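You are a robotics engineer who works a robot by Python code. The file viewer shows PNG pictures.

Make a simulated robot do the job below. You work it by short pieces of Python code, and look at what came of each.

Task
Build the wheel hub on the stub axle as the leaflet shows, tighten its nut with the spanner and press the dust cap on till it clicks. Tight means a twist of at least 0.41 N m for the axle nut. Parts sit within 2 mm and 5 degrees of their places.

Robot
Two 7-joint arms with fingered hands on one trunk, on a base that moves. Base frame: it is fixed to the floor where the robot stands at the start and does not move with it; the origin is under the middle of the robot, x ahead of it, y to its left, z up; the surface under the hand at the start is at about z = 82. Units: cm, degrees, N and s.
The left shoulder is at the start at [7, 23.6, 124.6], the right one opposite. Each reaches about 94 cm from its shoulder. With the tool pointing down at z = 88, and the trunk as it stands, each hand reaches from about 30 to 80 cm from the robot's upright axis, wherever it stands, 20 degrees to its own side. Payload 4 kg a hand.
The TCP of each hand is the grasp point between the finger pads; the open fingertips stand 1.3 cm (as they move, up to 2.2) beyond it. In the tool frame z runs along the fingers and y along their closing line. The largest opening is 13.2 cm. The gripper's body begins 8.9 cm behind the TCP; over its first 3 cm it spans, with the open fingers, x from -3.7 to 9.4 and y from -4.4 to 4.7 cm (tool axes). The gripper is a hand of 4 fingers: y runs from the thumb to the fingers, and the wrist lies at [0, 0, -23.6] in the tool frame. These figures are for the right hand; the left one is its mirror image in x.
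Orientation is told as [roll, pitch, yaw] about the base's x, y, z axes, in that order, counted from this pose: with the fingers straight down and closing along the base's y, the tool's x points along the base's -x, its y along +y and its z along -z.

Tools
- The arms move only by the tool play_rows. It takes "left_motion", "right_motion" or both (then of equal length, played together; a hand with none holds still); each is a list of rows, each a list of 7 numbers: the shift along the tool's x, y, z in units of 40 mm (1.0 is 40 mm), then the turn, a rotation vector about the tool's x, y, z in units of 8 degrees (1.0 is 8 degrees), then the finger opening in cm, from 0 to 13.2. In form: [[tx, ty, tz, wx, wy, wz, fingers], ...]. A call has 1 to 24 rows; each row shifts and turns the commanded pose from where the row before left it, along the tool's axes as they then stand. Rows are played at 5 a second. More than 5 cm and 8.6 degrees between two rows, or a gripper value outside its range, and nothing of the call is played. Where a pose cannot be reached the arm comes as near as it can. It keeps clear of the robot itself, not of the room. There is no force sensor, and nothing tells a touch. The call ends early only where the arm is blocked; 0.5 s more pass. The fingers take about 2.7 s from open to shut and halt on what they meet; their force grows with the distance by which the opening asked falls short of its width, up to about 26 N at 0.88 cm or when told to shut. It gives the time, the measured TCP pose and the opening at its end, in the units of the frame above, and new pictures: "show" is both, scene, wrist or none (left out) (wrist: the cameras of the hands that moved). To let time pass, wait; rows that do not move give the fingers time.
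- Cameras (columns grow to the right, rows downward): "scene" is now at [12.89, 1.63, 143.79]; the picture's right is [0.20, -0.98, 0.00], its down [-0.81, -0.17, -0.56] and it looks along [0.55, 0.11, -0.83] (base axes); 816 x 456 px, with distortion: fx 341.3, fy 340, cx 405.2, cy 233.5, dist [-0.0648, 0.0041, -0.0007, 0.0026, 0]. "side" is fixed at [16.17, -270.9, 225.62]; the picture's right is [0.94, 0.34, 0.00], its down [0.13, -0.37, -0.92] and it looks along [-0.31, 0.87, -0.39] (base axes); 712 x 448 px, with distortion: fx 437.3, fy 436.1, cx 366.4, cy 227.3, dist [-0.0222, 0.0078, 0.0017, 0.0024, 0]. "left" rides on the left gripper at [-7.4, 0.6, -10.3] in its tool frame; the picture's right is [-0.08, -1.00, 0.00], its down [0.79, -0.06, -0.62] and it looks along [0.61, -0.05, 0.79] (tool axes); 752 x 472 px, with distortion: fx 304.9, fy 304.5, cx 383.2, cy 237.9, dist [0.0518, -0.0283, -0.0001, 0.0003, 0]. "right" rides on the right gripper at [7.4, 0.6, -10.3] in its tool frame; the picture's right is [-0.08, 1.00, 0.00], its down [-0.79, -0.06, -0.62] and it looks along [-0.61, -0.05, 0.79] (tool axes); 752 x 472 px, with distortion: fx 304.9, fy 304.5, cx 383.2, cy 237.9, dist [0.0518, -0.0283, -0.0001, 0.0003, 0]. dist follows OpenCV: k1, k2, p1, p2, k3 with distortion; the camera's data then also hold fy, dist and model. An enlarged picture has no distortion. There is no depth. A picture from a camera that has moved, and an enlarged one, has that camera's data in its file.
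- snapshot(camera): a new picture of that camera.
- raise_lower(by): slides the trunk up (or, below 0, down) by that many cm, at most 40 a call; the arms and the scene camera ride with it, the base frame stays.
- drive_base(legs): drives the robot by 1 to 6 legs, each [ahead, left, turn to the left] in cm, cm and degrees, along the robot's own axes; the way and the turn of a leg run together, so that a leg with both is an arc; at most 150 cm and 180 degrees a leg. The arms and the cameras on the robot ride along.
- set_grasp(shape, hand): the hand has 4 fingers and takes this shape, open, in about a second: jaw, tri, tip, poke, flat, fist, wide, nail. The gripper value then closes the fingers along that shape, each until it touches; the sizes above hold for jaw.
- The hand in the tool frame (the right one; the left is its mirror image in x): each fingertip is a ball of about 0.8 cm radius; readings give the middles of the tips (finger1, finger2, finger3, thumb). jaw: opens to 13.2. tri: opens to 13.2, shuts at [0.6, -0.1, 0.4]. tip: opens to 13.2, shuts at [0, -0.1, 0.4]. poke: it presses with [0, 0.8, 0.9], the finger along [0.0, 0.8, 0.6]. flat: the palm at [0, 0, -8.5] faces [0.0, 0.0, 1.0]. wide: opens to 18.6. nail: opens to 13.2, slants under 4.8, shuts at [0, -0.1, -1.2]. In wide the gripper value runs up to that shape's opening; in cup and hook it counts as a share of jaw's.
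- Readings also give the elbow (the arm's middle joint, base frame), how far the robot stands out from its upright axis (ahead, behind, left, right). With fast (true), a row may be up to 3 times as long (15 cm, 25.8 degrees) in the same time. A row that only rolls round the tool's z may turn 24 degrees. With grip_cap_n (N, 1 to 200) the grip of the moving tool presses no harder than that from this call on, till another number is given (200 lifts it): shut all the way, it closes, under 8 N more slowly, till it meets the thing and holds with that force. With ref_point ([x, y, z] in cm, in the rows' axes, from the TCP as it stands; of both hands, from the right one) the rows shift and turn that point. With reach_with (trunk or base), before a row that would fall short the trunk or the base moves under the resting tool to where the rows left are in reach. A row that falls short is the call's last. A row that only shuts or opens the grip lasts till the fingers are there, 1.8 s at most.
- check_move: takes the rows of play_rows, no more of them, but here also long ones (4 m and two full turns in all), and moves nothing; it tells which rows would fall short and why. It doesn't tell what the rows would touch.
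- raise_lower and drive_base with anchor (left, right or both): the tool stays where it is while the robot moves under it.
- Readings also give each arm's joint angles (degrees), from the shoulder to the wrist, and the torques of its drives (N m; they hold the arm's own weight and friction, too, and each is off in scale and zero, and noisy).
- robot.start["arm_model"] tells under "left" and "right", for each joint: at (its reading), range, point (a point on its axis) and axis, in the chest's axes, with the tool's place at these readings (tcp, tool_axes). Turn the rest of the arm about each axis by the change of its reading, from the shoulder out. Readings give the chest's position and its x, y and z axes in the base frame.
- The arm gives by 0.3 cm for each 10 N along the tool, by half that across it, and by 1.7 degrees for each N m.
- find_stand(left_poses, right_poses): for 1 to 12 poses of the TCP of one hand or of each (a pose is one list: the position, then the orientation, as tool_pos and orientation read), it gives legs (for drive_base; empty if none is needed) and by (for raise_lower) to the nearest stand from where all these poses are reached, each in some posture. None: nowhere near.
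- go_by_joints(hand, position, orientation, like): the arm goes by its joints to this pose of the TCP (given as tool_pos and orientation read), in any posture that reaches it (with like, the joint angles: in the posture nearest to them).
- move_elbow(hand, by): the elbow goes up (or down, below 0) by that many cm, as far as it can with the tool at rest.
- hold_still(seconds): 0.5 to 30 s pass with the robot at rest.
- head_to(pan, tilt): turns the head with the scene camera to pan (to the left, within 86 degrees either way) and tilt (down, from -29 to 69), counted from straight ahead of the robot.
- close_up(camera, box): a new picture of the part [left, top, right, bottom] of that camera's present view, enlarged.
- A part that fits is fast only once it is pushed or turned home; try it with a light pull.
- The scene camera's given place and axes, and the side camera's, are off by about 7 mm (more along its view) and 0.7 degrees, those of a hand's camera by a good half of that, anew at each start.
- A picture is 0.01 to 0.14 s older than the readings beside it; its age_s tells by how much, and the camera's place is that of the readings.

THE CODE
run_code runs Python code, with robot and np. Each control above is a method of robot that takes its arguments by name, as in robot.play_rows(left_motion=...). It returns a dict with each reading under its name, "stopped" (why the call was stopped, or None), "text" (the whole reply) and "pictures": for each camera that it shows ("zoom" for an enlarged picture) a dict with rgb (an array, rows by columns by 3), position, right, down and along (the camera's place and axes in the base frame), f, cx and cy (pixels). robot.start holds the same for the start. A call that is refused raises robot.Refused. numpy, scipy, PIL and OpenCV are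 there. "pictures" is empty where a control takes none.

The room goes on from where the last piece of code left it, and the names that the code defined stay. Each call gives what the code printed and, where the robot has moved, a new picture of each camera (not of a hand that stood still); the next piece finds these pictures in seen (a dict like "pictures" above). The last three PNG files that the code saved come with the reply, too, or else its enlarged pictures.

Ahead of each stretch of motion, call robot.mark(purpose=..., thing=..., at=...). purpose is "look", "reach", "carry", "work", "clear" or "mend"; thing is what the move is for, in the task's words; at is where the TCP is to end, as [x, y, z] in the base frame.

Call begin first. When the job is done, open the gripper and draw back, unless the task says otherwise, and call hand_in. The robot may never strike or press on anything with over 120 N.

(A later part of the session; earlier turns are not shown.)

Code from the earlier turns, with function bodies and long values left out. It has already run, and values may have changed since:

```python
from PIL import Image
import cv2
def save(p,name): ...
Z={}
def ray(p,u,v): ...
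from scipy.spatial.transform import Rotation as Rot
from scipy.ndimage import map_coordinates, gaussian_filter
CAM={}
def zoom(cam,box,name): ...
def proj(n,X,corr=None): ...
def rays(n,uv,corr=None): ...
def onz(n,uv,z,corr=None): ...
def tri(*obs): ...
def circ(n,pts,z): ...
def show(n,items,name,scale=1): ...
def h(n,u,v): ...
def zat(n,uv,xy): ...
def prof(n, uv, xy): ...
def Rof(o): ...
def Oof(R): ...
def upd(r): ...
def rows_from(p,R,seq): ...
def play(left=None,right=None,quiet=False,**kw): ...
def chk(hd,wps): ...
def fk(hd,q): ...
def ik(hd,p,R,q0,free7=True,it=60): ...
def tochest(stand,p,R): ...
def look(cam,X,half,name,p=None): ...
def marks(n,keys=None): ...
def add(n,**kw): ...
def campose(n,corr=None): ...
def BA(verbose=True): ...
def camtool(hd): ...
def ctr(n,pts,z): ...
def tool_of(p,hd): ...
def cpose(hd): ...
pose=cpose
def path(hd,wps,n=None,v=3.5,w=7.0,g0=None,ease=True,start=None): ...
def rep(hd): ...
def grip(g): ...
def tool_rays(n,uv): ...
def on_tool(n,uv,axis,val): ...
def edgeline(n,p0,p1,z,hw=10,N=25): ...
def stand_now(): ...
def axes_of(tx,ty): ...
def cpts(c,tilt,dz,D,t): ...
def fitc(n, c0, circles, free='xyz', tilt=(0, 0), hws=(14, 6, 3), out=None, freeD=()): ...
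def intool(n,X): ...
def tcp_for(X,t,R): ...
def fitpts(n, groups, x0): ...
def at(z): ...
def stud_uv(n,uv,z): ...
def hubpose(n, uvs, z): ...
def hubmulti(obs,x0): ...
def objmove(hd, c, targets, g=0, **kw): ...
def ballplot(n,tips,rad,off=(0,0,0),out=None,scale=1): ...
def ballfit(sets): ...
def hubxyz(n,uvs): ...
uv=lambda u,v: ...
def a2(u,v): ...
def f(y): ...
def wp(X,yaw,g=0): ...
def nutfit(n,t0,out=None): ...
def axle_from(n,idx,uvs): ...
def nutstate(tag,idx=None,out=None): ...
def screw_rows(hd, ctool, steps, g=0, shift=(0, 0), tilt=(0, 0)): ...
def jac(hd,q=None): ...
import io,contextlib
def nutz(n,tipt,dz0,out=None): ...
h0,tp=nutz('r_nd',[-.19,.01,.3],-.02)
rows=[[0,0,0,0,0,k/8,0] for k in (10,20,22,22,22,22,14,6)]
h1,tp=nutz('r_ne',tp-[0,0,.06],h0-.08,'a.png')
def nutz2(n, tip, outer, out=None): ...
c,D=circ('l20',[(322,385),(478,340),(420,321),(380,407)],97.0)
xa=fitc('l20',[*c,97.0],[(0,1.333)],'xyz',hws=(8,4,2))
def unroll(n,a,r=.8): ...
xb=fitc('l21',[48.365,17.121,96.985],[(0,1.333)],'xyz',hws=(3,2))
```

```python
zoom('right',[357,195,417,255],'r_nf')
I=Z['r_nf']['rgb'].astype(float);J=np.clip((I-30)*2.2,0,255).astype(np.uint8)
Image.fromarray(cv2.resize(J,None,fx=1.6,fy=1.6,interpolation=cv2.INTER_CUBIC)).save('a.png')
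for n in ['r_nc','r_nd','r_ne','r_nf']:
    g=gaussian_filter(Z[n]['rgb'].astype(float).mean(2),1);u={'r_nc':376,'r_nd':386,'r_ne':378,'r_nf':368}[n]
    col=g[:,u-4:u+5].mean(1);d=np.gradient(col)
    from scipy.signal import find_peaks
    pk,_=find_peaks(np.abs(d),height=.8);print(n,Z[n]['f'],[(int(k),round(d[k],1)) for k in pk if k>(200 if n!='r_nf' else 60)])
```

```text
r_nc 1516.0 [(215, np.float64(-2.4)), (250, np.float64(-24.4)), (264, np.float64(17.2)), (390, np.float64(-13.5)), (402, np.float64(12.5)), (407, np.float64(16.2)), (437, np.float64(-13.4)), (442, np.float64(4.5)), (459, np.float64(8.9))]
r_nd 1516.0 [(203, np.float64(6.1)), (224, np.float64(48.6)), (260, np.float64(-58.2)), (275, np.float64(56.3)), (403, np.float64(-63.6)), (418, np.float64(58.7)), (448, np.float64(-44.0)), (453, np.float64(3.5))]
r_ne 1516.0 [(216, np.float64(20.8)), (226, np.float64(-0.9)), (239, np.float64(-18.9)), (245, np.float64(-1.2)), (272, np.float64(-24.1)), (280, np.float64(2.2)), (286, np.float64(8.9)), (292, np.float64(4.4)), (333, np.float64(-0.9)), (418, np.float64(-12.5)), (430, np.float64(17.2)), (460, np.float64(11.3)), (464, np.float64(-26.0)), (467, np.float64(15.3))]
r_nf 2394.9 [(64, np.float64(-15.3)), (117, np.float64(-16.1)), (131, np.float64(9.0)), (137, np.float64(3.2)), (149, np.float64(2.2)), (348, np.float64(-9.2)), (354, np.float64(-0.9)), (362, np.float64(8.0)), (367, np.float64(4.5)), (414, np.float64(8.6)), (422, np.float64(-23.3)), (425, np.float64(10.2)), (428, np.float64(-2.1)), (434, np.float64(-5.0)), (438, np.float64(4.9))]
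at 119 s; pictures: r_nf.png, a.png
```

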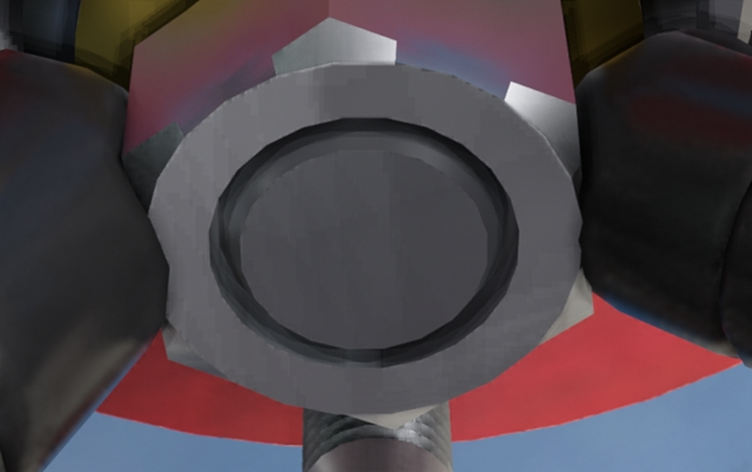

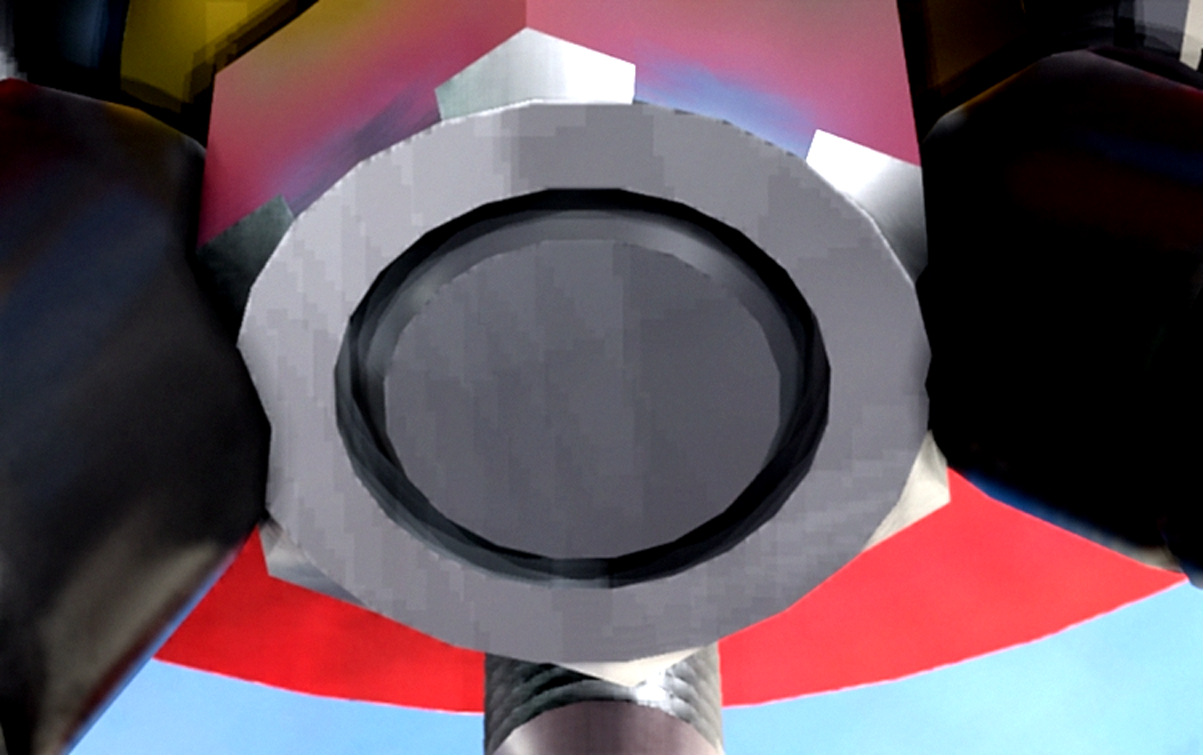

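```python
robot.mark(purpose='work',thing='axle nut (run it down by hand)',at=[48.1,16.8,97.4])
p,R=pose('right');Q=Rot.from_rotvec(np.radians([-.1,.4,0])).as_matrix()@R
rows=grip(3.8)+rows_from(p,R,[(p+[0,0,.3],Q,3.8)])
SP=[14,24,24,24,24,24,24,24,24,24,24,24,22]
rows+=[[0,0,0,0,0,-k/8,3.8] for k in SP]
play(right=rows)
def nutnow(tag,t0):
    n='r_n'+tag;zoom('right',[345,165,430,250],n);q,R=tool_of(Z[n],'right')
    with contextlib.redirect_stdout(io.StringIO()):
        x=fitc(n,q+R@np.array(t0),[(0,2.35,[(25,155),(205,240),(300,335)]),(0,1.666,[(0,180)])],'xyz',hws=(12,6,3,2),out='a.png')
    t=intool(n,x[:3]);print('nut in tool',t);return x,t
xn,tn=nutnow('g',[-.2,0,.3])
```

```text
t 123.8 chest [9.53, 7.68, 124.5] rows 15
right cam-pose [47.92 17.01 97.58] [ 1.300e-01 -3.000e-02 -9.735e+01] | read [47.87, 16.91, 97.46] [0.1, 0.1, -97.3] gap 3.69 
  tips [[2.34, 10.34, -1.35], [0.05, 2.61, 0.52], [-2.3, 10.26, -1.21], [-0.04, -2.98, 0.4]] 
  q [133.8, 9.7, -129.3, 125.6, -42.3, 19.6, -132.8] tq [12.66, 1.49, 5.29, -4.91, 0.19, 0.18, -0.19]
nut in tool [-0.403  0.129  0.365]
at 124 s; pictures: scene, right, side, r_ng.png, a.png
```

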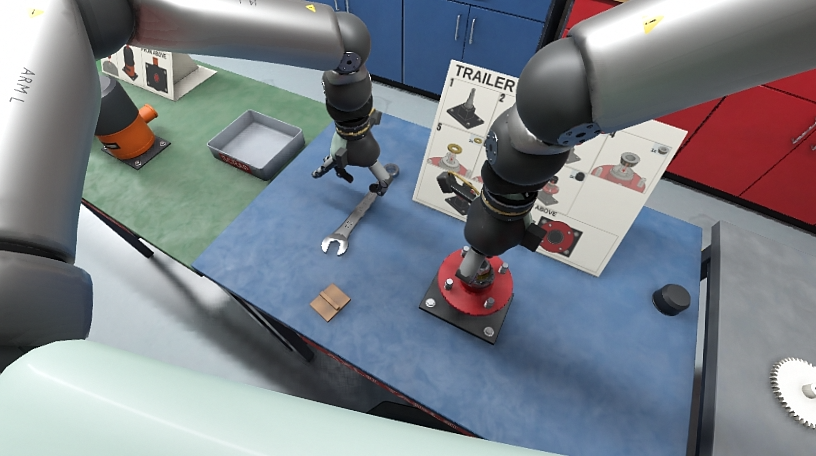

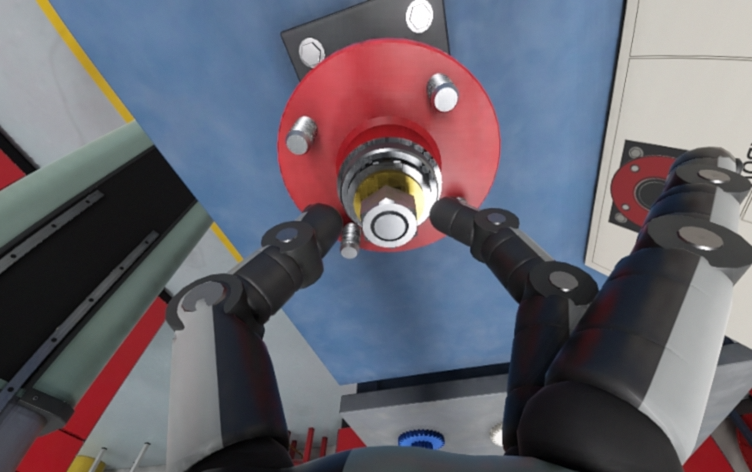

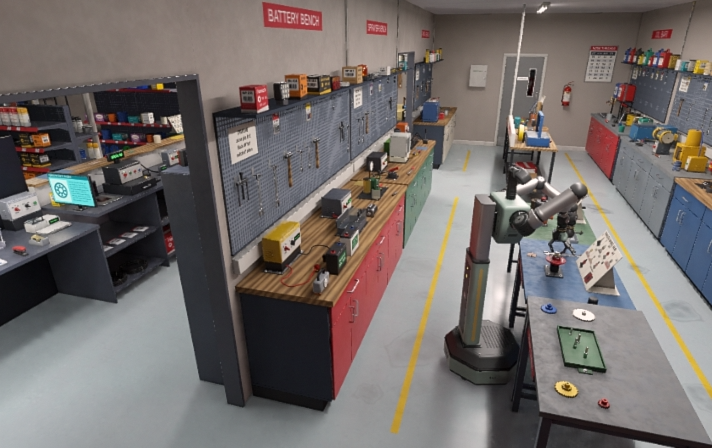

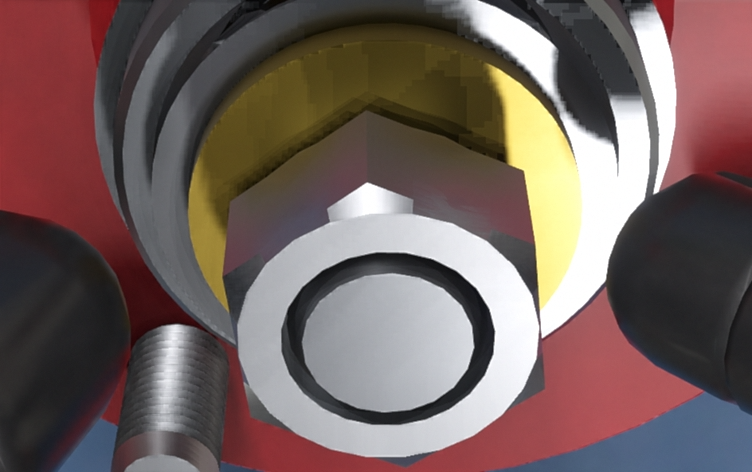

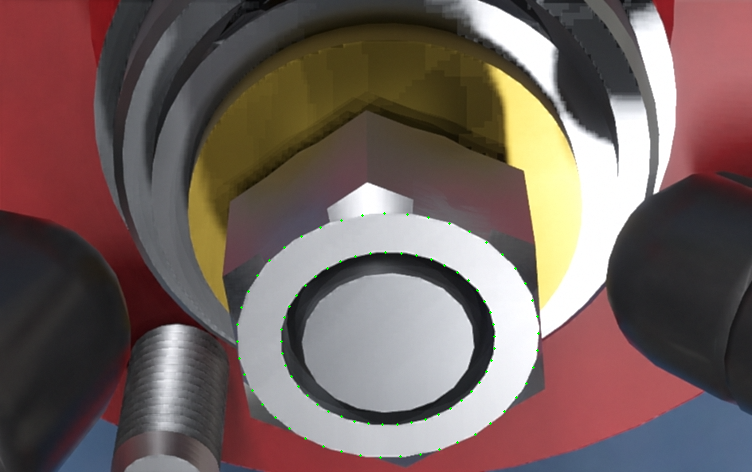

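```python
def tipgap(n,x):
    # height of the nut's top relative to the axle tip, tip held on the nut's axis
    best=None;im=gaussian_filter(Z[n]['rgb'].astype(float).mean(2),1);T=np.linspace(0,2*np.pi,120,endpoint=False)
    for dz in np.arange(-.1,.8,.005):
        s=0
        a=proj(n,cpts(x[:3],(0,0),dz,1.31,T));b=proj(n,cpts(x[:3],(0,0),dz,1.355,T))
        s=np.minimum(np.abs(map_coordinates(im,a[:,::-1].T,order=1,mode='nearest')-map_coordinates(im,b[:,::-1].T,order=1,mode='nearest')),25).mean()
        if best is None or s>best[0]: best=(s,dz)
    print('tip above nut top %.3f (score %.1f)'%(best[1],best[0]));return best[1]
tipgap('r_ng',xn)
def stroke(tn,deg=SP,back=True,k=.8):
    d=(tn-[-.2,.07,.33])*[k,k,1]+[0,0,.05]
    rows=[[*(d/4),0,0,0,3.4]]+grip(0)+[[0,0,0,0,0,a/8,0] for a in deg]
    play(right=rows,grip_cap_n=7)
    if back: play(right=grip(3.8)+[[0,0,0,0,0,-a/8,3.8] for a in deg])
stroke(tn)
xn,tn=nutnow('h',[-.25,.07,.4]);tipgap('r_nh',xn);
```

```text
tip above nut top 0.025 (score 25.0)
t 128.2 chest [9.61, 7.62, 124.49] rows 15
right cam-pose [48.03 16.77 97.37] [  0.34  -0.14 -38.09] | read [48.08, 16.79, 97.21] [0.5, 0.0, -38.1] gap 1.99 
  tips [[2.29, 7.81, 0.42], [-0.02, 1.86, 0.49], [-2.32, 8.39, 0.17], [-0.03, -2.04, 0.26]] 
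  q [114.1, 19.9, -107.8, 124.2, -69.7, 13.0, 162.1] tq [15.4, -0.07, 7.34, -2.97, -0.6, 0.26, -0.18]
t 132.4 chest [9.56, 7.57, 124.51] rows 14
right cam-pose [48.17 16.82 97.31] [ 1.600e-01 -3.000e-02 -9.756e+01] | read [48.12, 16.81, 97.24] [0.1, 0.1, -97.5] gap 3.86 
  tips [[2.27, 10.19, -1.18], [0.04, 2.66, 0.49], [-2.3, 9.92, -0.85], [0.0, -2.83, 0.23]] 
  q [133.0, 10.4, -129.0, 125.6, -43.2, 19.1, -133.0] tq [13.61, 1.13, 5.3, -4.44, 0.17, 0.06, -0.22]
nut in tool [-0.25  -0.05   0.338]
tip above nut top 0.150 (score 25.0)
at 132 s; pictures: scene, side, r_nh.png, a.png
```

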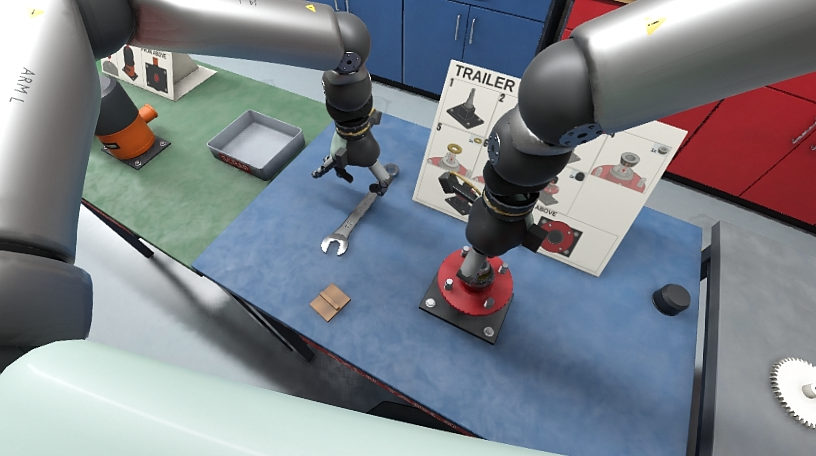

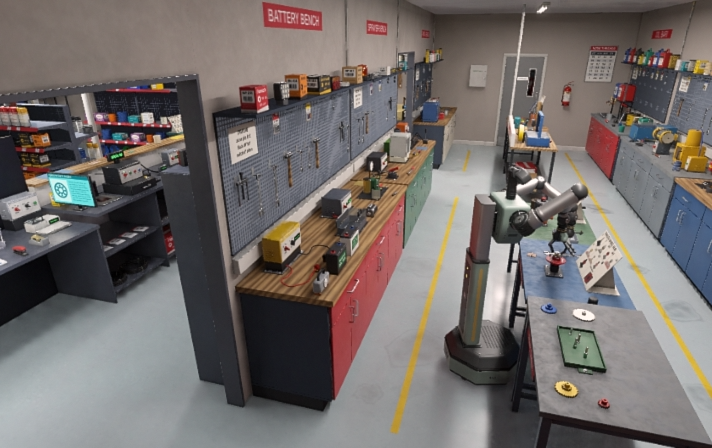

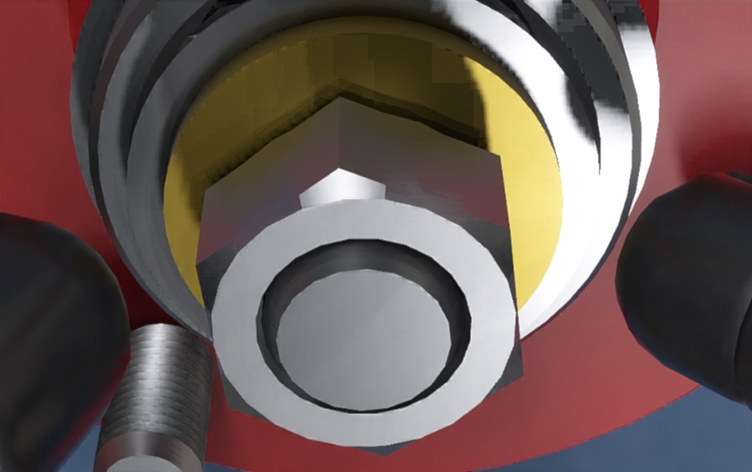

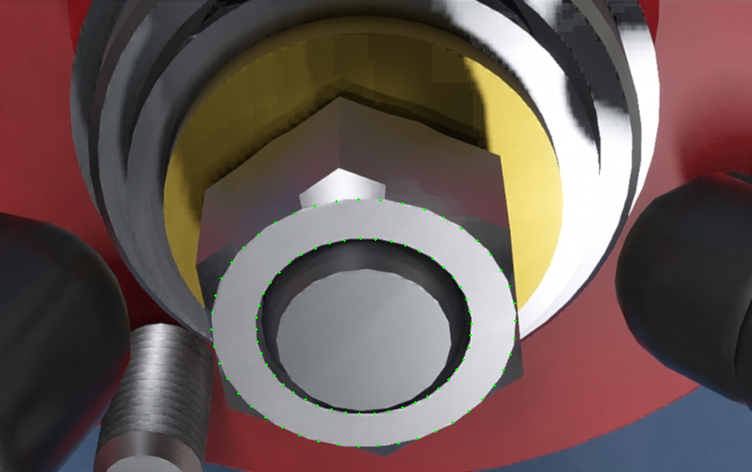

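```python
for tag in 'ij':
    stroke(tn,k=.5)
    xn,tn=nutnow(tag,[-.22,.03,.36]);g=tipgap('r_n'+tag,xn)
look('side',[48.3,16.85,96.5],2,'side33');
```

```text
t 137.0 chest [9.54, 7.65, 124.57] rows 15
right cam-pose [48.1  16.63 97.2 ] [ 1.000e-02 -1.000e-02 -3.774e+01] | read [48.04, 16.74, 97.19] [0.1, 0.2, -37.7] gap 1.86 
  tips [[2.29, 7.8, 0.3], [0.02, 1.7, 0.59], [-2.28, 7.75, 0.37], [0.09, -1.82, 0.38]] 
  q [113.9, 19.9, -107.9, 123.9, -69.5, 13.2, 161.6] tq [14.79, -0.84, 7.68, -2.83, 0.16, 0.75, -0.14]
t 141.3 chest [9.46, 7.67, 124.56] rows 14
right cam-pose [47.87 16.83 97.41] [-1.400e-01  9.000e-02 -9.752e+01] | read [47.91, 16.62, 97.41] [0.0, 0.1, -97.4] gap 3.82 
  tips [[2.3, 10.33, -1.21], [0.01, 2.68, 0.58], [-2.35, 10.03, -1.11], [0.03, -2.86, 0.42]] 
  q [133.5, 10.1, -129.3, 125.8, -42.5, 19.2, -132.9] tq [13.53, 1.73, 5.32, -4.82, 0.15, 0.15, -0.19]
nut in tool [-0.232  0.103  0.524]
tip above nut top 0.285 (score 23.3)
t 145.7 chest [9.44, 7.68, 124.6] rows 15
right cam-pose [48.04 16.72 96.87] [ 2.600e-01  1.000e-02 -3.799e+01] | read [47.89, 16.61, 96.93] [0.2, 0.1, -37.9] gap 2.05 
  tips [[2.34, 8.88, -0.1], [0.05, 1.78, 0.47], [-2.33, 7.76, 0.39], [0.0, -1.8, 0.31]] 
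  q [113.3, 19.9, -107.8, 124.1, -69.8, 12.5, 161.8] tq [14.5, -0.66, 7.56, -2.55, 0.14, 0.6, -0.16]
t 150.0 chest [9.45, 7.7, 124.51] rows 14
right cam-pose [48.08 16.46 97.23] [  0.19   0.24 -97.46] | read [48.01, 16.71, 97.09] [0.2, 0.2, -97.4] gap 3.71 
  tips [[2.35, 10.23, -1.24], [-0.03, 2.69, 0.41], [-2.29, 10.29, -1.19], [-0.11, -2.86, 0.37]] 
  q [132.6, 10.5, -129.1, 125.9, -43.3, 18.3, -133.2] tq [14.03, 1.95, 5.32, -4.5, 0.25, 0.0, -0.16]
nut in tool [-0.124 -0.028  0.393]
tip above nut top 0.415 (score 22.8)
at 150 s; pictures: scene, side, r_nj.png, a.png, side33.png
```

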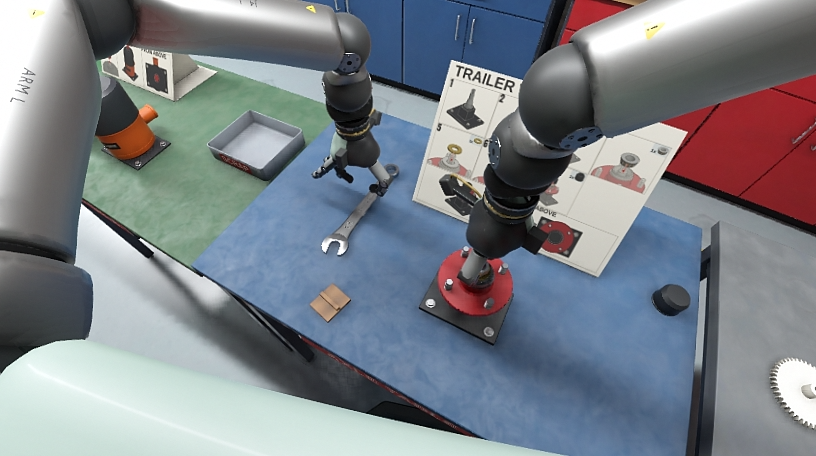

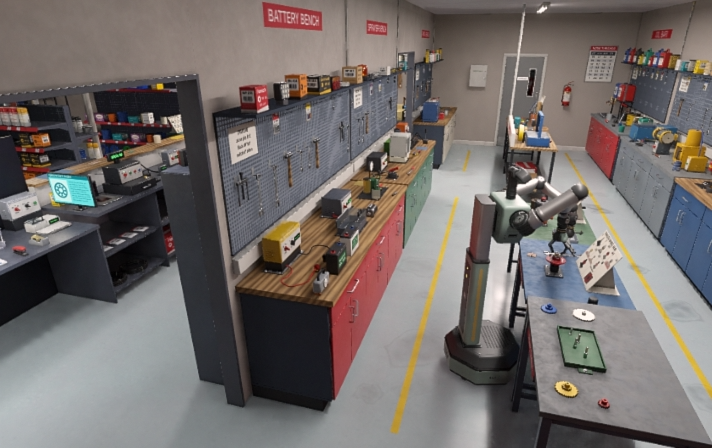

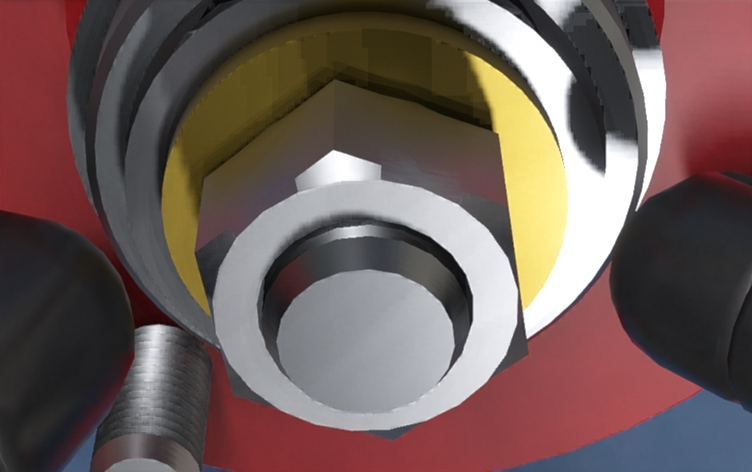

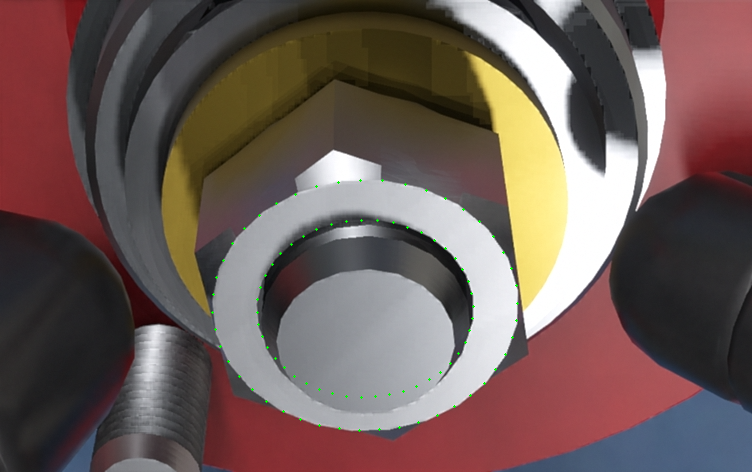

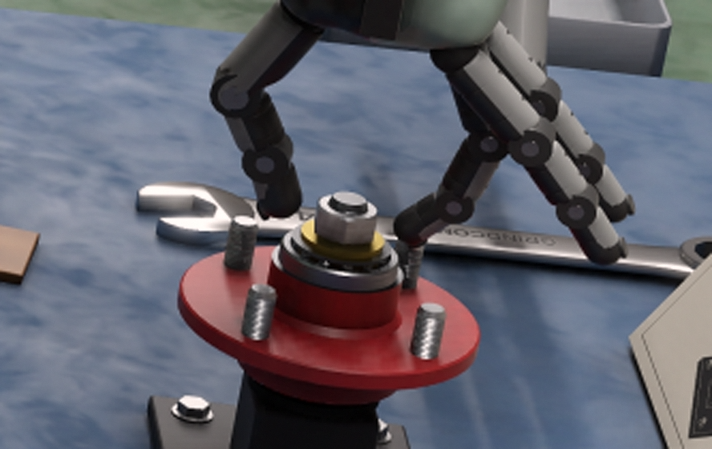

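```python
zoom('right',[335,150,440,250],'r_nk')
xw=fitc('r_nk',xn[:3]-[0,0,1.4],[(0,3.4,[(-25,45),(135,205)])],'xyz',hws=(10,5,2),out='a.png');print((xw[:3]-xn[:3]).round(3))
xb=fitc('r_nk',xn[:3]-[0,0,1.7],[(0,4.08,[(-30,210)])],'xyz',hws=(8,4,2),out='b.png');print((xb[:3]-xn[:3]).round(3))
```

```text
r_nk c [48.044 16.338 95.406] tilt [0. 0.] D [3.4] med 0.13 N 38
[ 0.003 -0.009 -1.428]
r_nk c [48.044 16.333 95.101] tilt [0. 0.] D [4.08] med 0.21 N 50
[ 0.002 -0.014 -1.733]
at 150 s; pictures: r_nk.png, a.png, b.png
```

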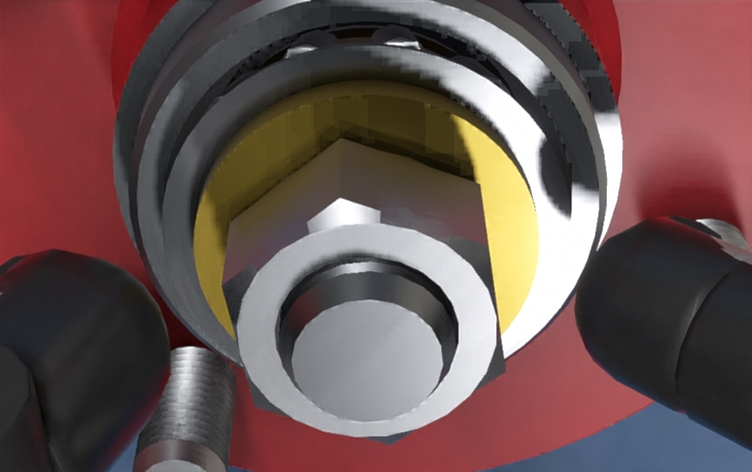

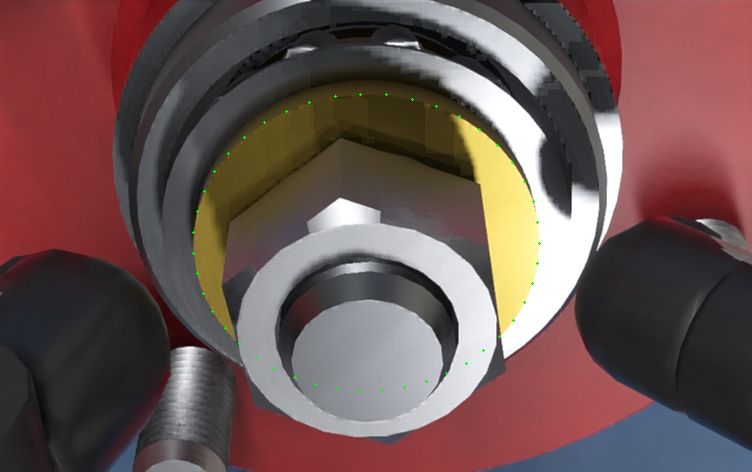

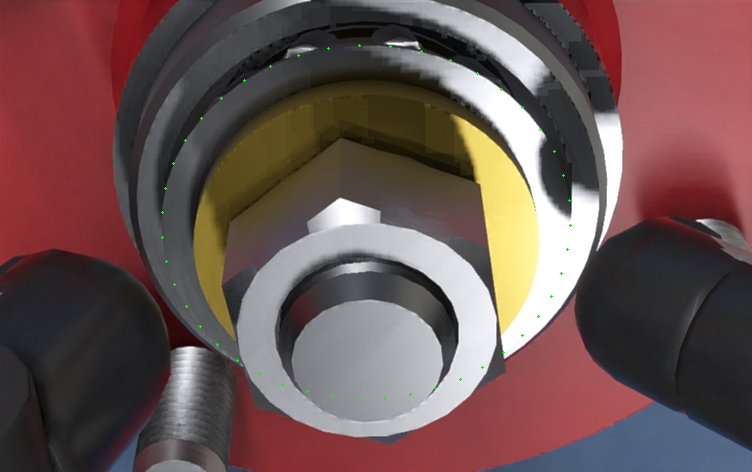

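```python
stroke(tn,k=.5)
xn,tn=nutnow('l',[-.2,.03,.38]);g=tipgap('r_nl',xn)
xw=fitc('r_nl',xn[:3]-[0,0,1.3],[(0,3.4,[(-25,45),(135,205)])],'xyz',hws=(8,4,2));print((xw[:3]-xn[:3]).round(3))
```

```text
t 154.5 chest [9.51, 7.56, 124.53] rows 15
right cam-pose [47.97 16.54 96.91] [  0.19  -0.14 -38.24] | read [47.97, 16.71, 96.8] [0.3, 0.0, -38.0] gap 1.98 
  tips [[2.32, 8.72, 0.02], [-0.01, 1.75, 0.41], [-2.29, 8.1, 0.33], [0.0, -1.84, 0.3]] 
  q [113.6, 19.8, -107.9, 124.2, -69.6, 12.5, 162.1] tq [13.93, -0.66, 7.7, -2.84, 0.2, 0.71, -0.14]
t 158.7 chest [9.5, 7.59, 124.51] rows 14
right cam-pose [47.91 16.84 96.84] [ 2.200e-01  5.000e-02 -9.768e+01] | read [47.77, 16.75, 96.97] [0.3, 0.2, -97.6] gap 3.72 
  tips [[2.31, 9.83, -0.79], [-0.04, 2.82, 0.56], [-2.27, 10.31, -1.31], [0.01, -2.82, 0.4]] 
  q [132.6, 10.0, -128.8, 126.0, -43.3, 18.2, -132.5] tq [13.31, 1.88, 5.39, -4.61, 0.12, 0.11, -0.13]
nut in tool [-0.633  0.088  0.972]
tip above nut top 0.730 (score 7.3)
r_nl c [47.852 15.872 93.989] tilt [0. 0.] D [3.4] med 0.64 N 23
[-0.061 -0.325 -1.88 ]
at 159 s; pictures: scene, side, r_nl.png, a.png
```

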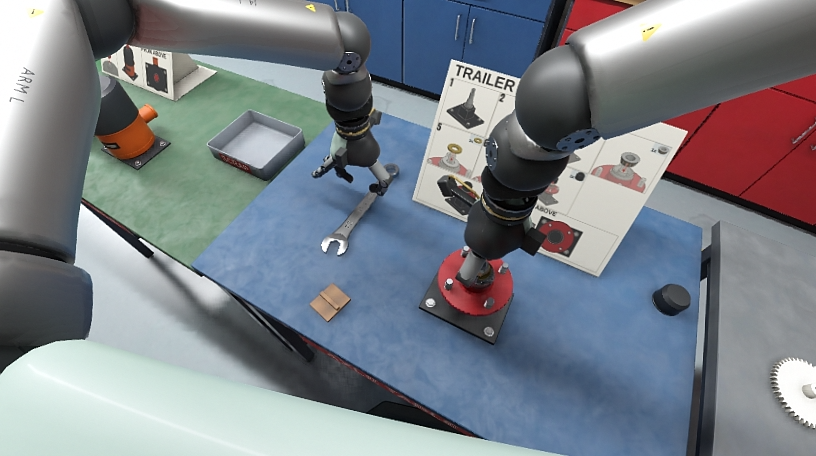

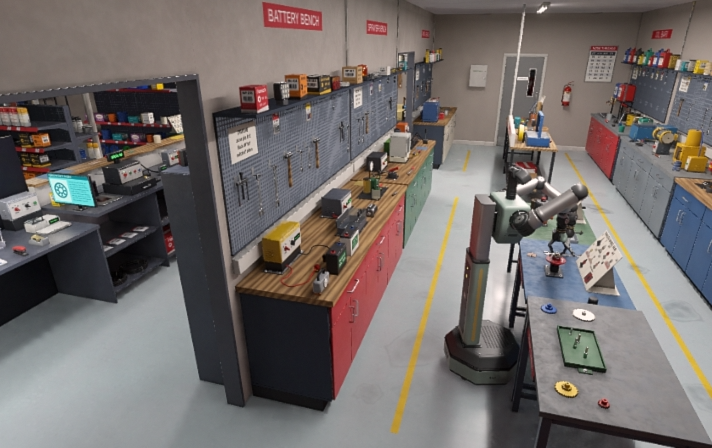

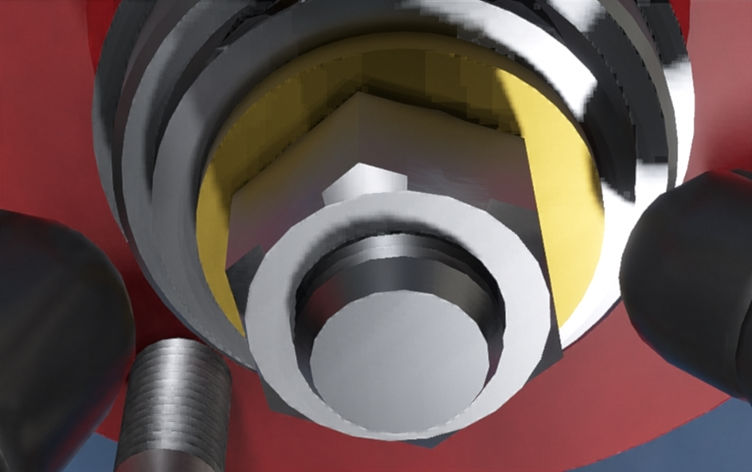

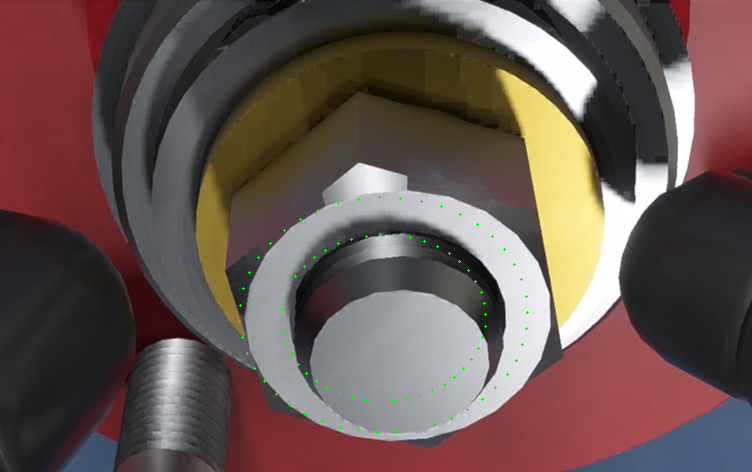

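```python
def edge_score(im,n,c,circs,T):
    s=0
    for dz,D in circs:
        a=proj(n,cpts(c,(0,0),dz,D-.03,T));b=proj(n,cpts(c,(0,0),dz,D+.03,T))
        s+=np.minimum(np.abs(map_coordinates(im,a[:,::-1].T,order=1,mode='nearest')-map_coordinates(im,b[:,::-1].T,order=1,mode='nearest')),25).mean()
    return s
def nutfind(n,g,rng=.4):
    im=gaussian_filter(Z[n]['rgb'].astype(float).mean(2),1.2);T=np.linspace(0,2*np.pi,60,endpoint=False);best=(-1,None)
    for dx in np.arange(-rng,rng+.01,.025):
        for dy in np.arange(-rng,rng+.01,.025):
            c=g+[dx,dy,0];s=edge_score(im,n,c,[(0,2.35),(0,1.666)],T)
            if s>best[0]: best=(s,c)
    with contextlib.redirect_stdout(io.StringIO()):
        return fitc(n,best[1],[(0,2.35,[(25,155),(205,240),(300,335)]),(0,1.666,[(0,180)])],'xyz',hws=(6,3,2),out='a.png')
def nutnow(tag,t0,shot=True):
    n='r_n'+tag
    if shot: zoom('right',[345,165,430,250],n)
    q,R=tool_of(Z[n],'right');x=nutfind(n,q+R@np.array(t0));t=intool(n,x[:3]);print('nut in tool',t);return x,t
def nutyaw(n,x,uvs):
    Q=np.atleast_2d(onz(n,uvs,x[2]-.105))-x[:3];a=np.degrees(np.arctan2(Q[:,1],Q[:,0]));print('corner angles mod 60',(a%60).round(1),np.hypot(Q[:,0],Q[:,1]).round(2),'hand yaw mod 60',round(Oof(tool_of(Z[n],CAM[n])[1])[2]%60,1));return a
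xn,tn=nutnow('l',[-.2,.03,.38],False);g=tipgap('r_nl',xn)
xw=fitc('r_nl',xn[:3]-[0,0,1.3],[(0,3.4,[(-25,45),(135,205)])],'xyz',hws=(8,4,2));print((xw[:3]-xn[:3]).round(3))
nutyaw('r_nl',xn,[(360,163),(563,352),(432,449),(226,273)]);
```

```text
nut in tool [-0.195  0.218  0.326]
tip above nut top 0.535 (score 22.2)
r_nl c [48.138 16.554 95.188] tilt [0. 0.] D [3.4] med 0.2 N 38
[ 0.039 -0.059 -1.328]
corner angles mod 60 [30.  32.3 30.7 31.4] [1.38 1.37 1.4  1.36] hand yaw mod 60 22.3
at 159 s; pictures: a.png
```

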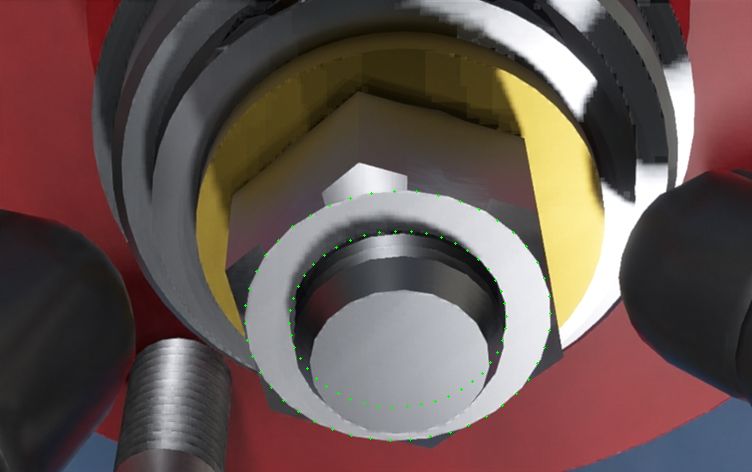

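```python
d=(tn-[-.2,.07,.33])*[.6,.6,1]+[0,0,.03]
rows=[[*(d/4),0,0,-8/8,3.4]]+grip(0)+[[0,0,0,0,0,a/8,0] for a in (14,24,24,24,24,24,24,24,20,12,6)]
play(right=rows,grip_cap_n=4)
xn,tn=nutnow('m',[-.2,.03,.38]);g=tipgap('r_nm',xn)
```

```text
t 162.3 chest [9.45, 7.72, 124.41] rows 13
right cam-pose [48.07 16.72 96.92] [ 0.31 -0.11 50.05] | read [48.02, 16.82, 96.92] [0.2, 0.0, 50.1] gap 2.14 
  tips [[2.31, 8.76, -0.16], [0.06, 1.85, 0.56], [-2.32, 8.98, -0.24], [0.04, -2.02, 0.22]] 
  q [118.4, 18.4, -113.1, 124.2, -63.7, 14.8, 74.6] tq [14.62, 0.95, 7.09, -3.75, -0.27, -0.04, -0.09]
nut in tool [-0.227  0.046  0.322]
tip above nut top 0.550 (score 23.0)
at 162 s; pictures: scene, right, side, r_nm.png, a.png
```

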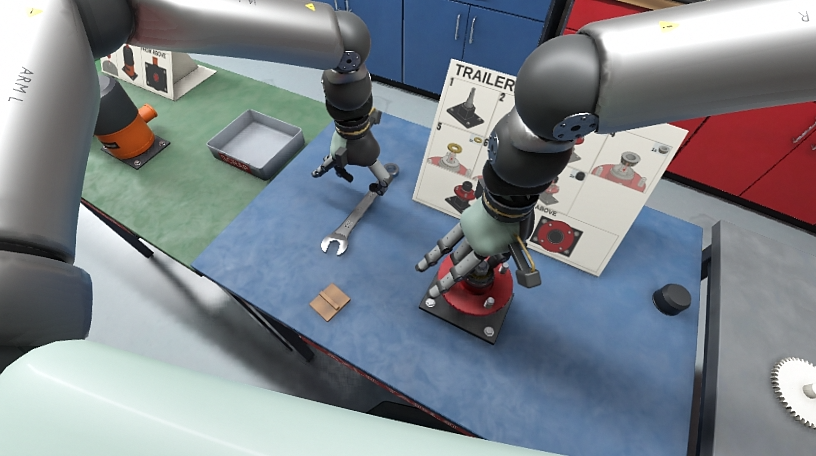

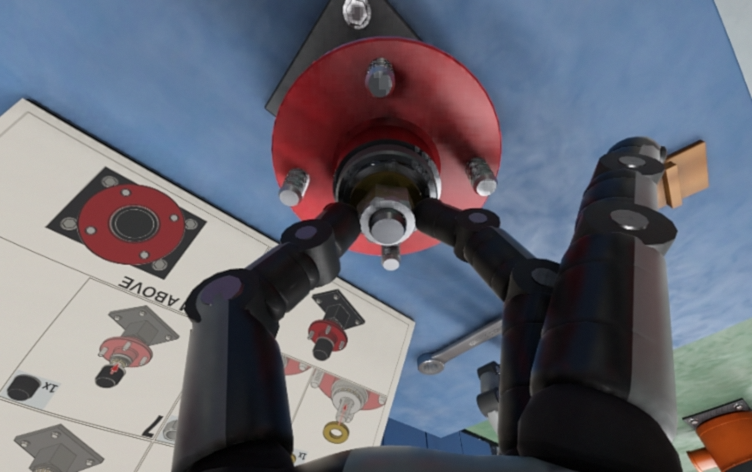

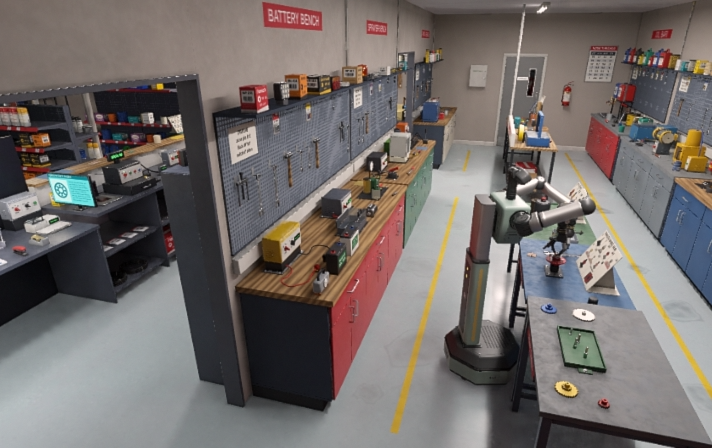

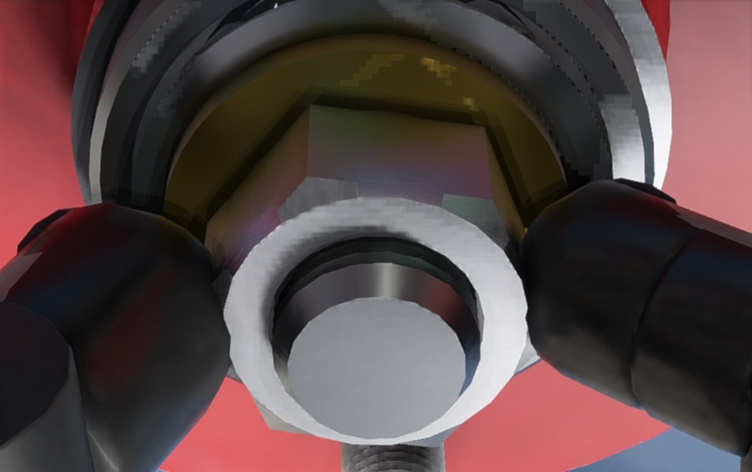

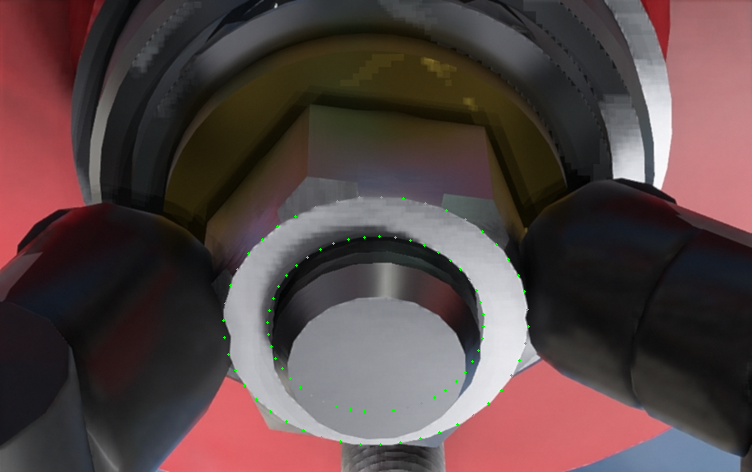

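```python
nutyaw('r_nm',xn,[(307,177),(494,199),(440,445),(270,429)])
xw=fitc('r_nm',xn[:3]-[0,0,1.3],[(0,3.4,[(20,50),(130,160)])],'xy',hws=(8,4,2));print((xw[:3]-xn[:3]).round(3))
xt=fitc('r_nm',xn[:3]+[0,0,.55],[(0,1.333)],'xyz',hws=(4,2));x2=fitc('r_nm',xt[:3]-[0,0,.55],[(0,2.35,[(10,70),(110,170),(205,240),(300,335)])],'xyz',hws=(4,2));print((xt[:3]-x2[:3]).round(3))
for n in ['r_nj','r_nl']:
    x_,_t=nutnow(n[3:],[-.2,.03,.38],False);xt=fitc(n,x_[:3]+[0,0,{'r_nj':.41,'r_nl':.535}[n]],[(0,1.333)],'xyz',hws=(4,2));x2=fitc(n,x_[:3],[(0,2.35,[(10,70),(110,170),(205,240),(300,335)])],'xyz',hws=(4,2));print(n,(xt[:3]-x2[:3]).round(3))
zoom('side',[548,250,566,262],'side34');Image.fromarray(cv2.resize(Z['side34']['rgb'].astype(np.uint8),None,fx=2,fy=2,interpolation=cv2.INTER_CUBIC)).save('b.png')
for i in range(4):
    upd(robot.hold_still(seconds=.5)) if False else None
```

```text
corner angles mod 60 [7.2 7.  8.7 7.8] [1.37 1.39 1.38 1.39] hand yaw mod 60 50.0
r_nm c [48.231 16.892 95.3  ] tilt [0. 0.] D [3.4] med 0.22 N 15
[ 0.053 -0.03  -1.3  ]
r_nm c [48.185 16.929 97.13 ] tilt [0. 0.] D [1.333] med 0.23 N 90
r_nm c [48.179 16.924 96.597] tilt [0. 0.] D [2.35] med 0.24 N 48
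[0.005 0.004 0.533]
nut in tool [-0.124 -0.028  0.392]
r_nj c [48.042 16.346 97.248] tilt [0. 0.] D [1.333] med 0.24 N 90
r_nj c [48.043 16.348 96.837] tilt [0. 0.] D [2.35] med 0.25 N 47
r_nj [-0.001 -0.002  0.41 ]
nut in tool [-0.195  0.218  0.326]
r_nl c [48.1   16.611 97.045] tilt [0. 0.] D [1.333] med 0.24 N 90
r_nl c [48.1   16.612 96.514] tilt [0. 0.] D [2.35] med 0.24 N 47
r_nl [ 0.001 -0.001  0.53 ]
at 162 s; pictures: a.png, side34.png, b.png
```

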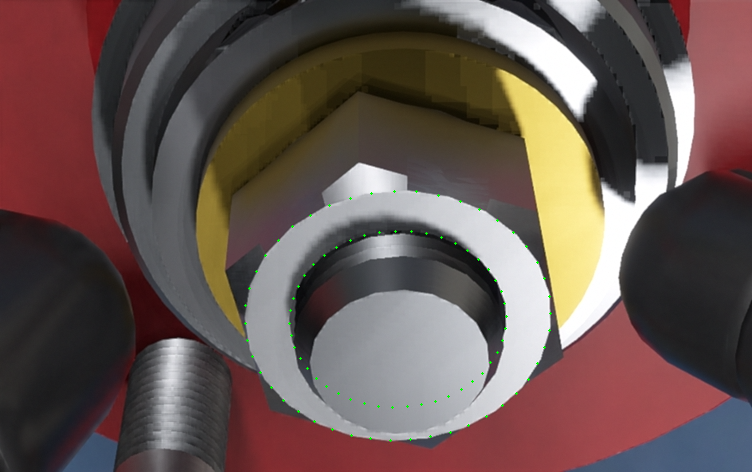

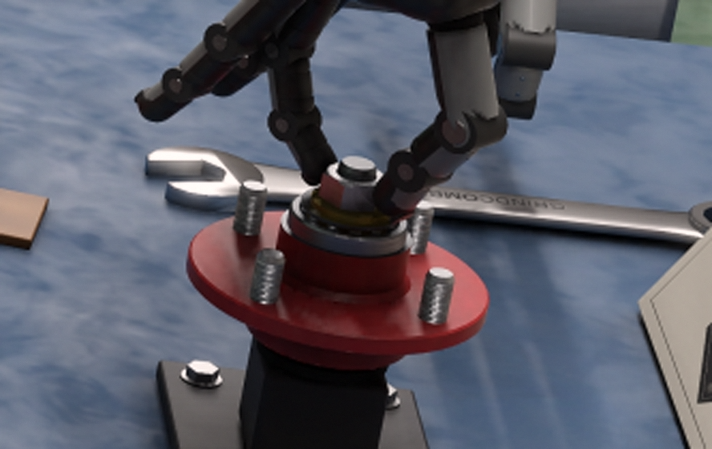

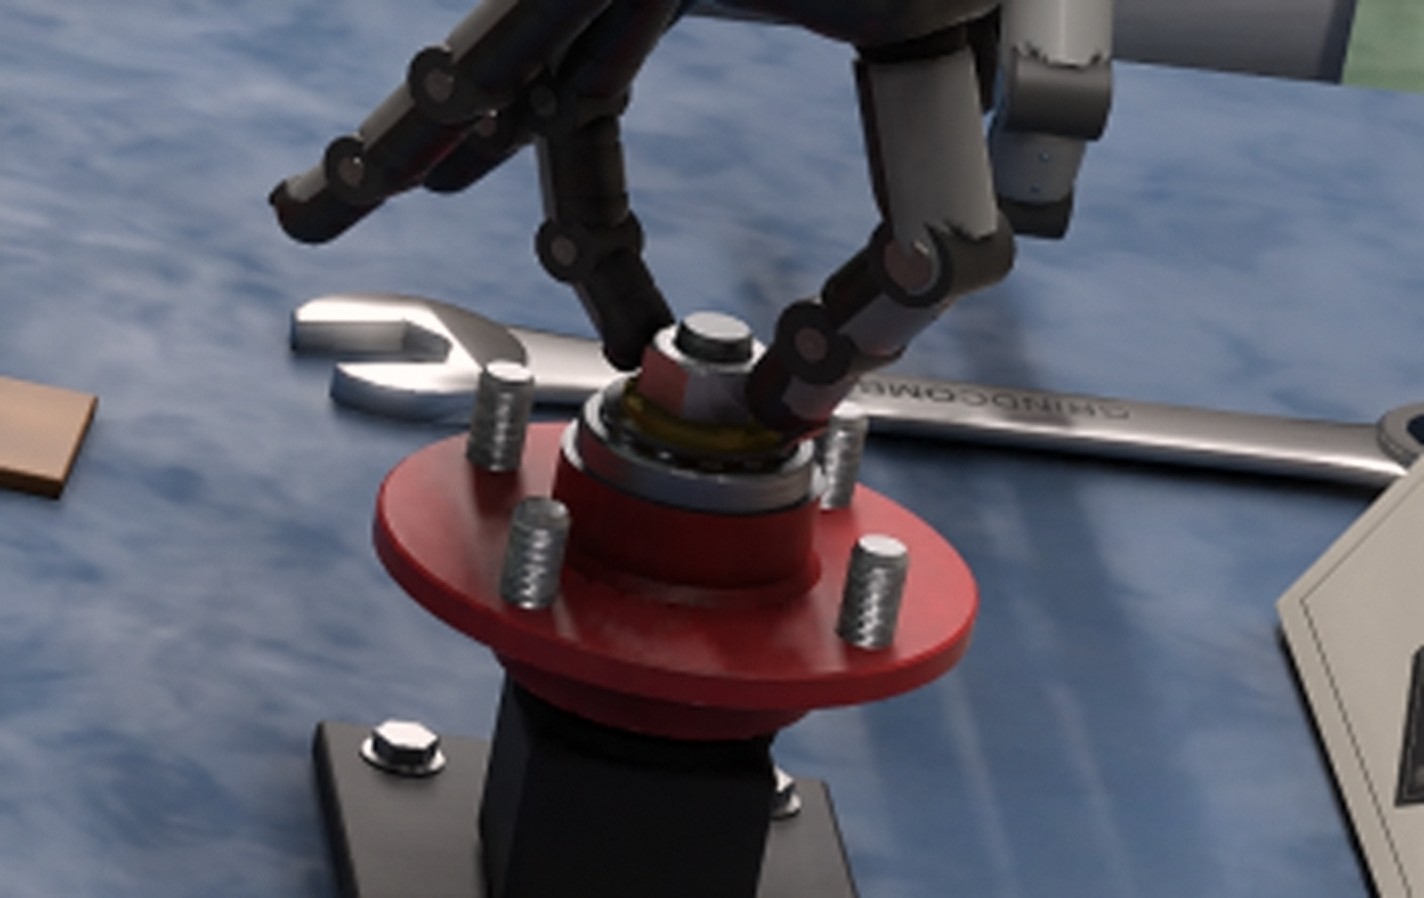

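```python
NUTYAW=7.6
zoom('left',[330,0,450,130],'l35');zoom('left',[320,120,440,250],'l36')
# jaw features, several views
F={'cL':[('l_span',261,191),('s18',162,395),('l34',229,305)],'cR':[('l_span',377,152),('s18',262,416),('l34',369,287)],
   'tL':[('l_span',341,348),('s17',237,414),('l34',257,397)],'tR':[('l_span',457,309),('s17',283,426),('l34',392,381)]}
for k,v in F.items(): print(k,tri(*v),onz('l34',v[2][1:],82.75).round(2))
t=onz('l34',(257,397),82.75);print('tip bottom',zat('l34',(263,363),t[:2]))
o=[(146,300),(160,355),(200,385),(457,310),(445,355),(420,375),(300,202),(200,228),(400,225)];print('head',circ('l34',o,82.75))
print('throat',onz('l34',(296,273),82.75))
L1=edgeline('l33',(356,10),(339,262),82.5,hw=5);L2=edgeline('l33',(414,10),(383,262),82.5,hw=5)
print(np.c_[L1[::3,:2],L2[::3,:2]].round(2))
```

```text
cL (array([44.74, 46.95, 82.63]), [0.05, 0.07, 0.03]) [44.92 46.93 82.75]
cR (array([45.55, 44.62, 82.62]), [0.06, 0.09, 0.06]) [45.76 44.6  82.75]
tL (array([42.28, 46.12, 82.64]), [0.07, 0.06, 0.03]) [42.45 46.16 82.75]
tR (array([43.06, 43.74, 82.56]), [0.02, 0.02, 0.0]) [43.3  43.78 82.75]
tip bottom [42.46 46.1  81.96]
head (array([44.88, 45.65]), 5.49)
throat [45.91262964 45.88898654 82.75      ]
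[[63.58 48.16 63.92 46.12]
 [62.59 48.11 62.93 46.07]
 [61.5  48.05 61.84 46.01]
 [60.3  47.99 60.65 45.97]
 [58.97 48.03 59.33 45.89]
 [57.5  47.89 57.88 45.6 ]
 [55.86 47.83 56.24 45.49]
 [54.01 47.83 54.4  45.33]
 [51.92 47.69 52.32 45.2 ]]
at 162 s; pictures: l35.png, l36.png
```

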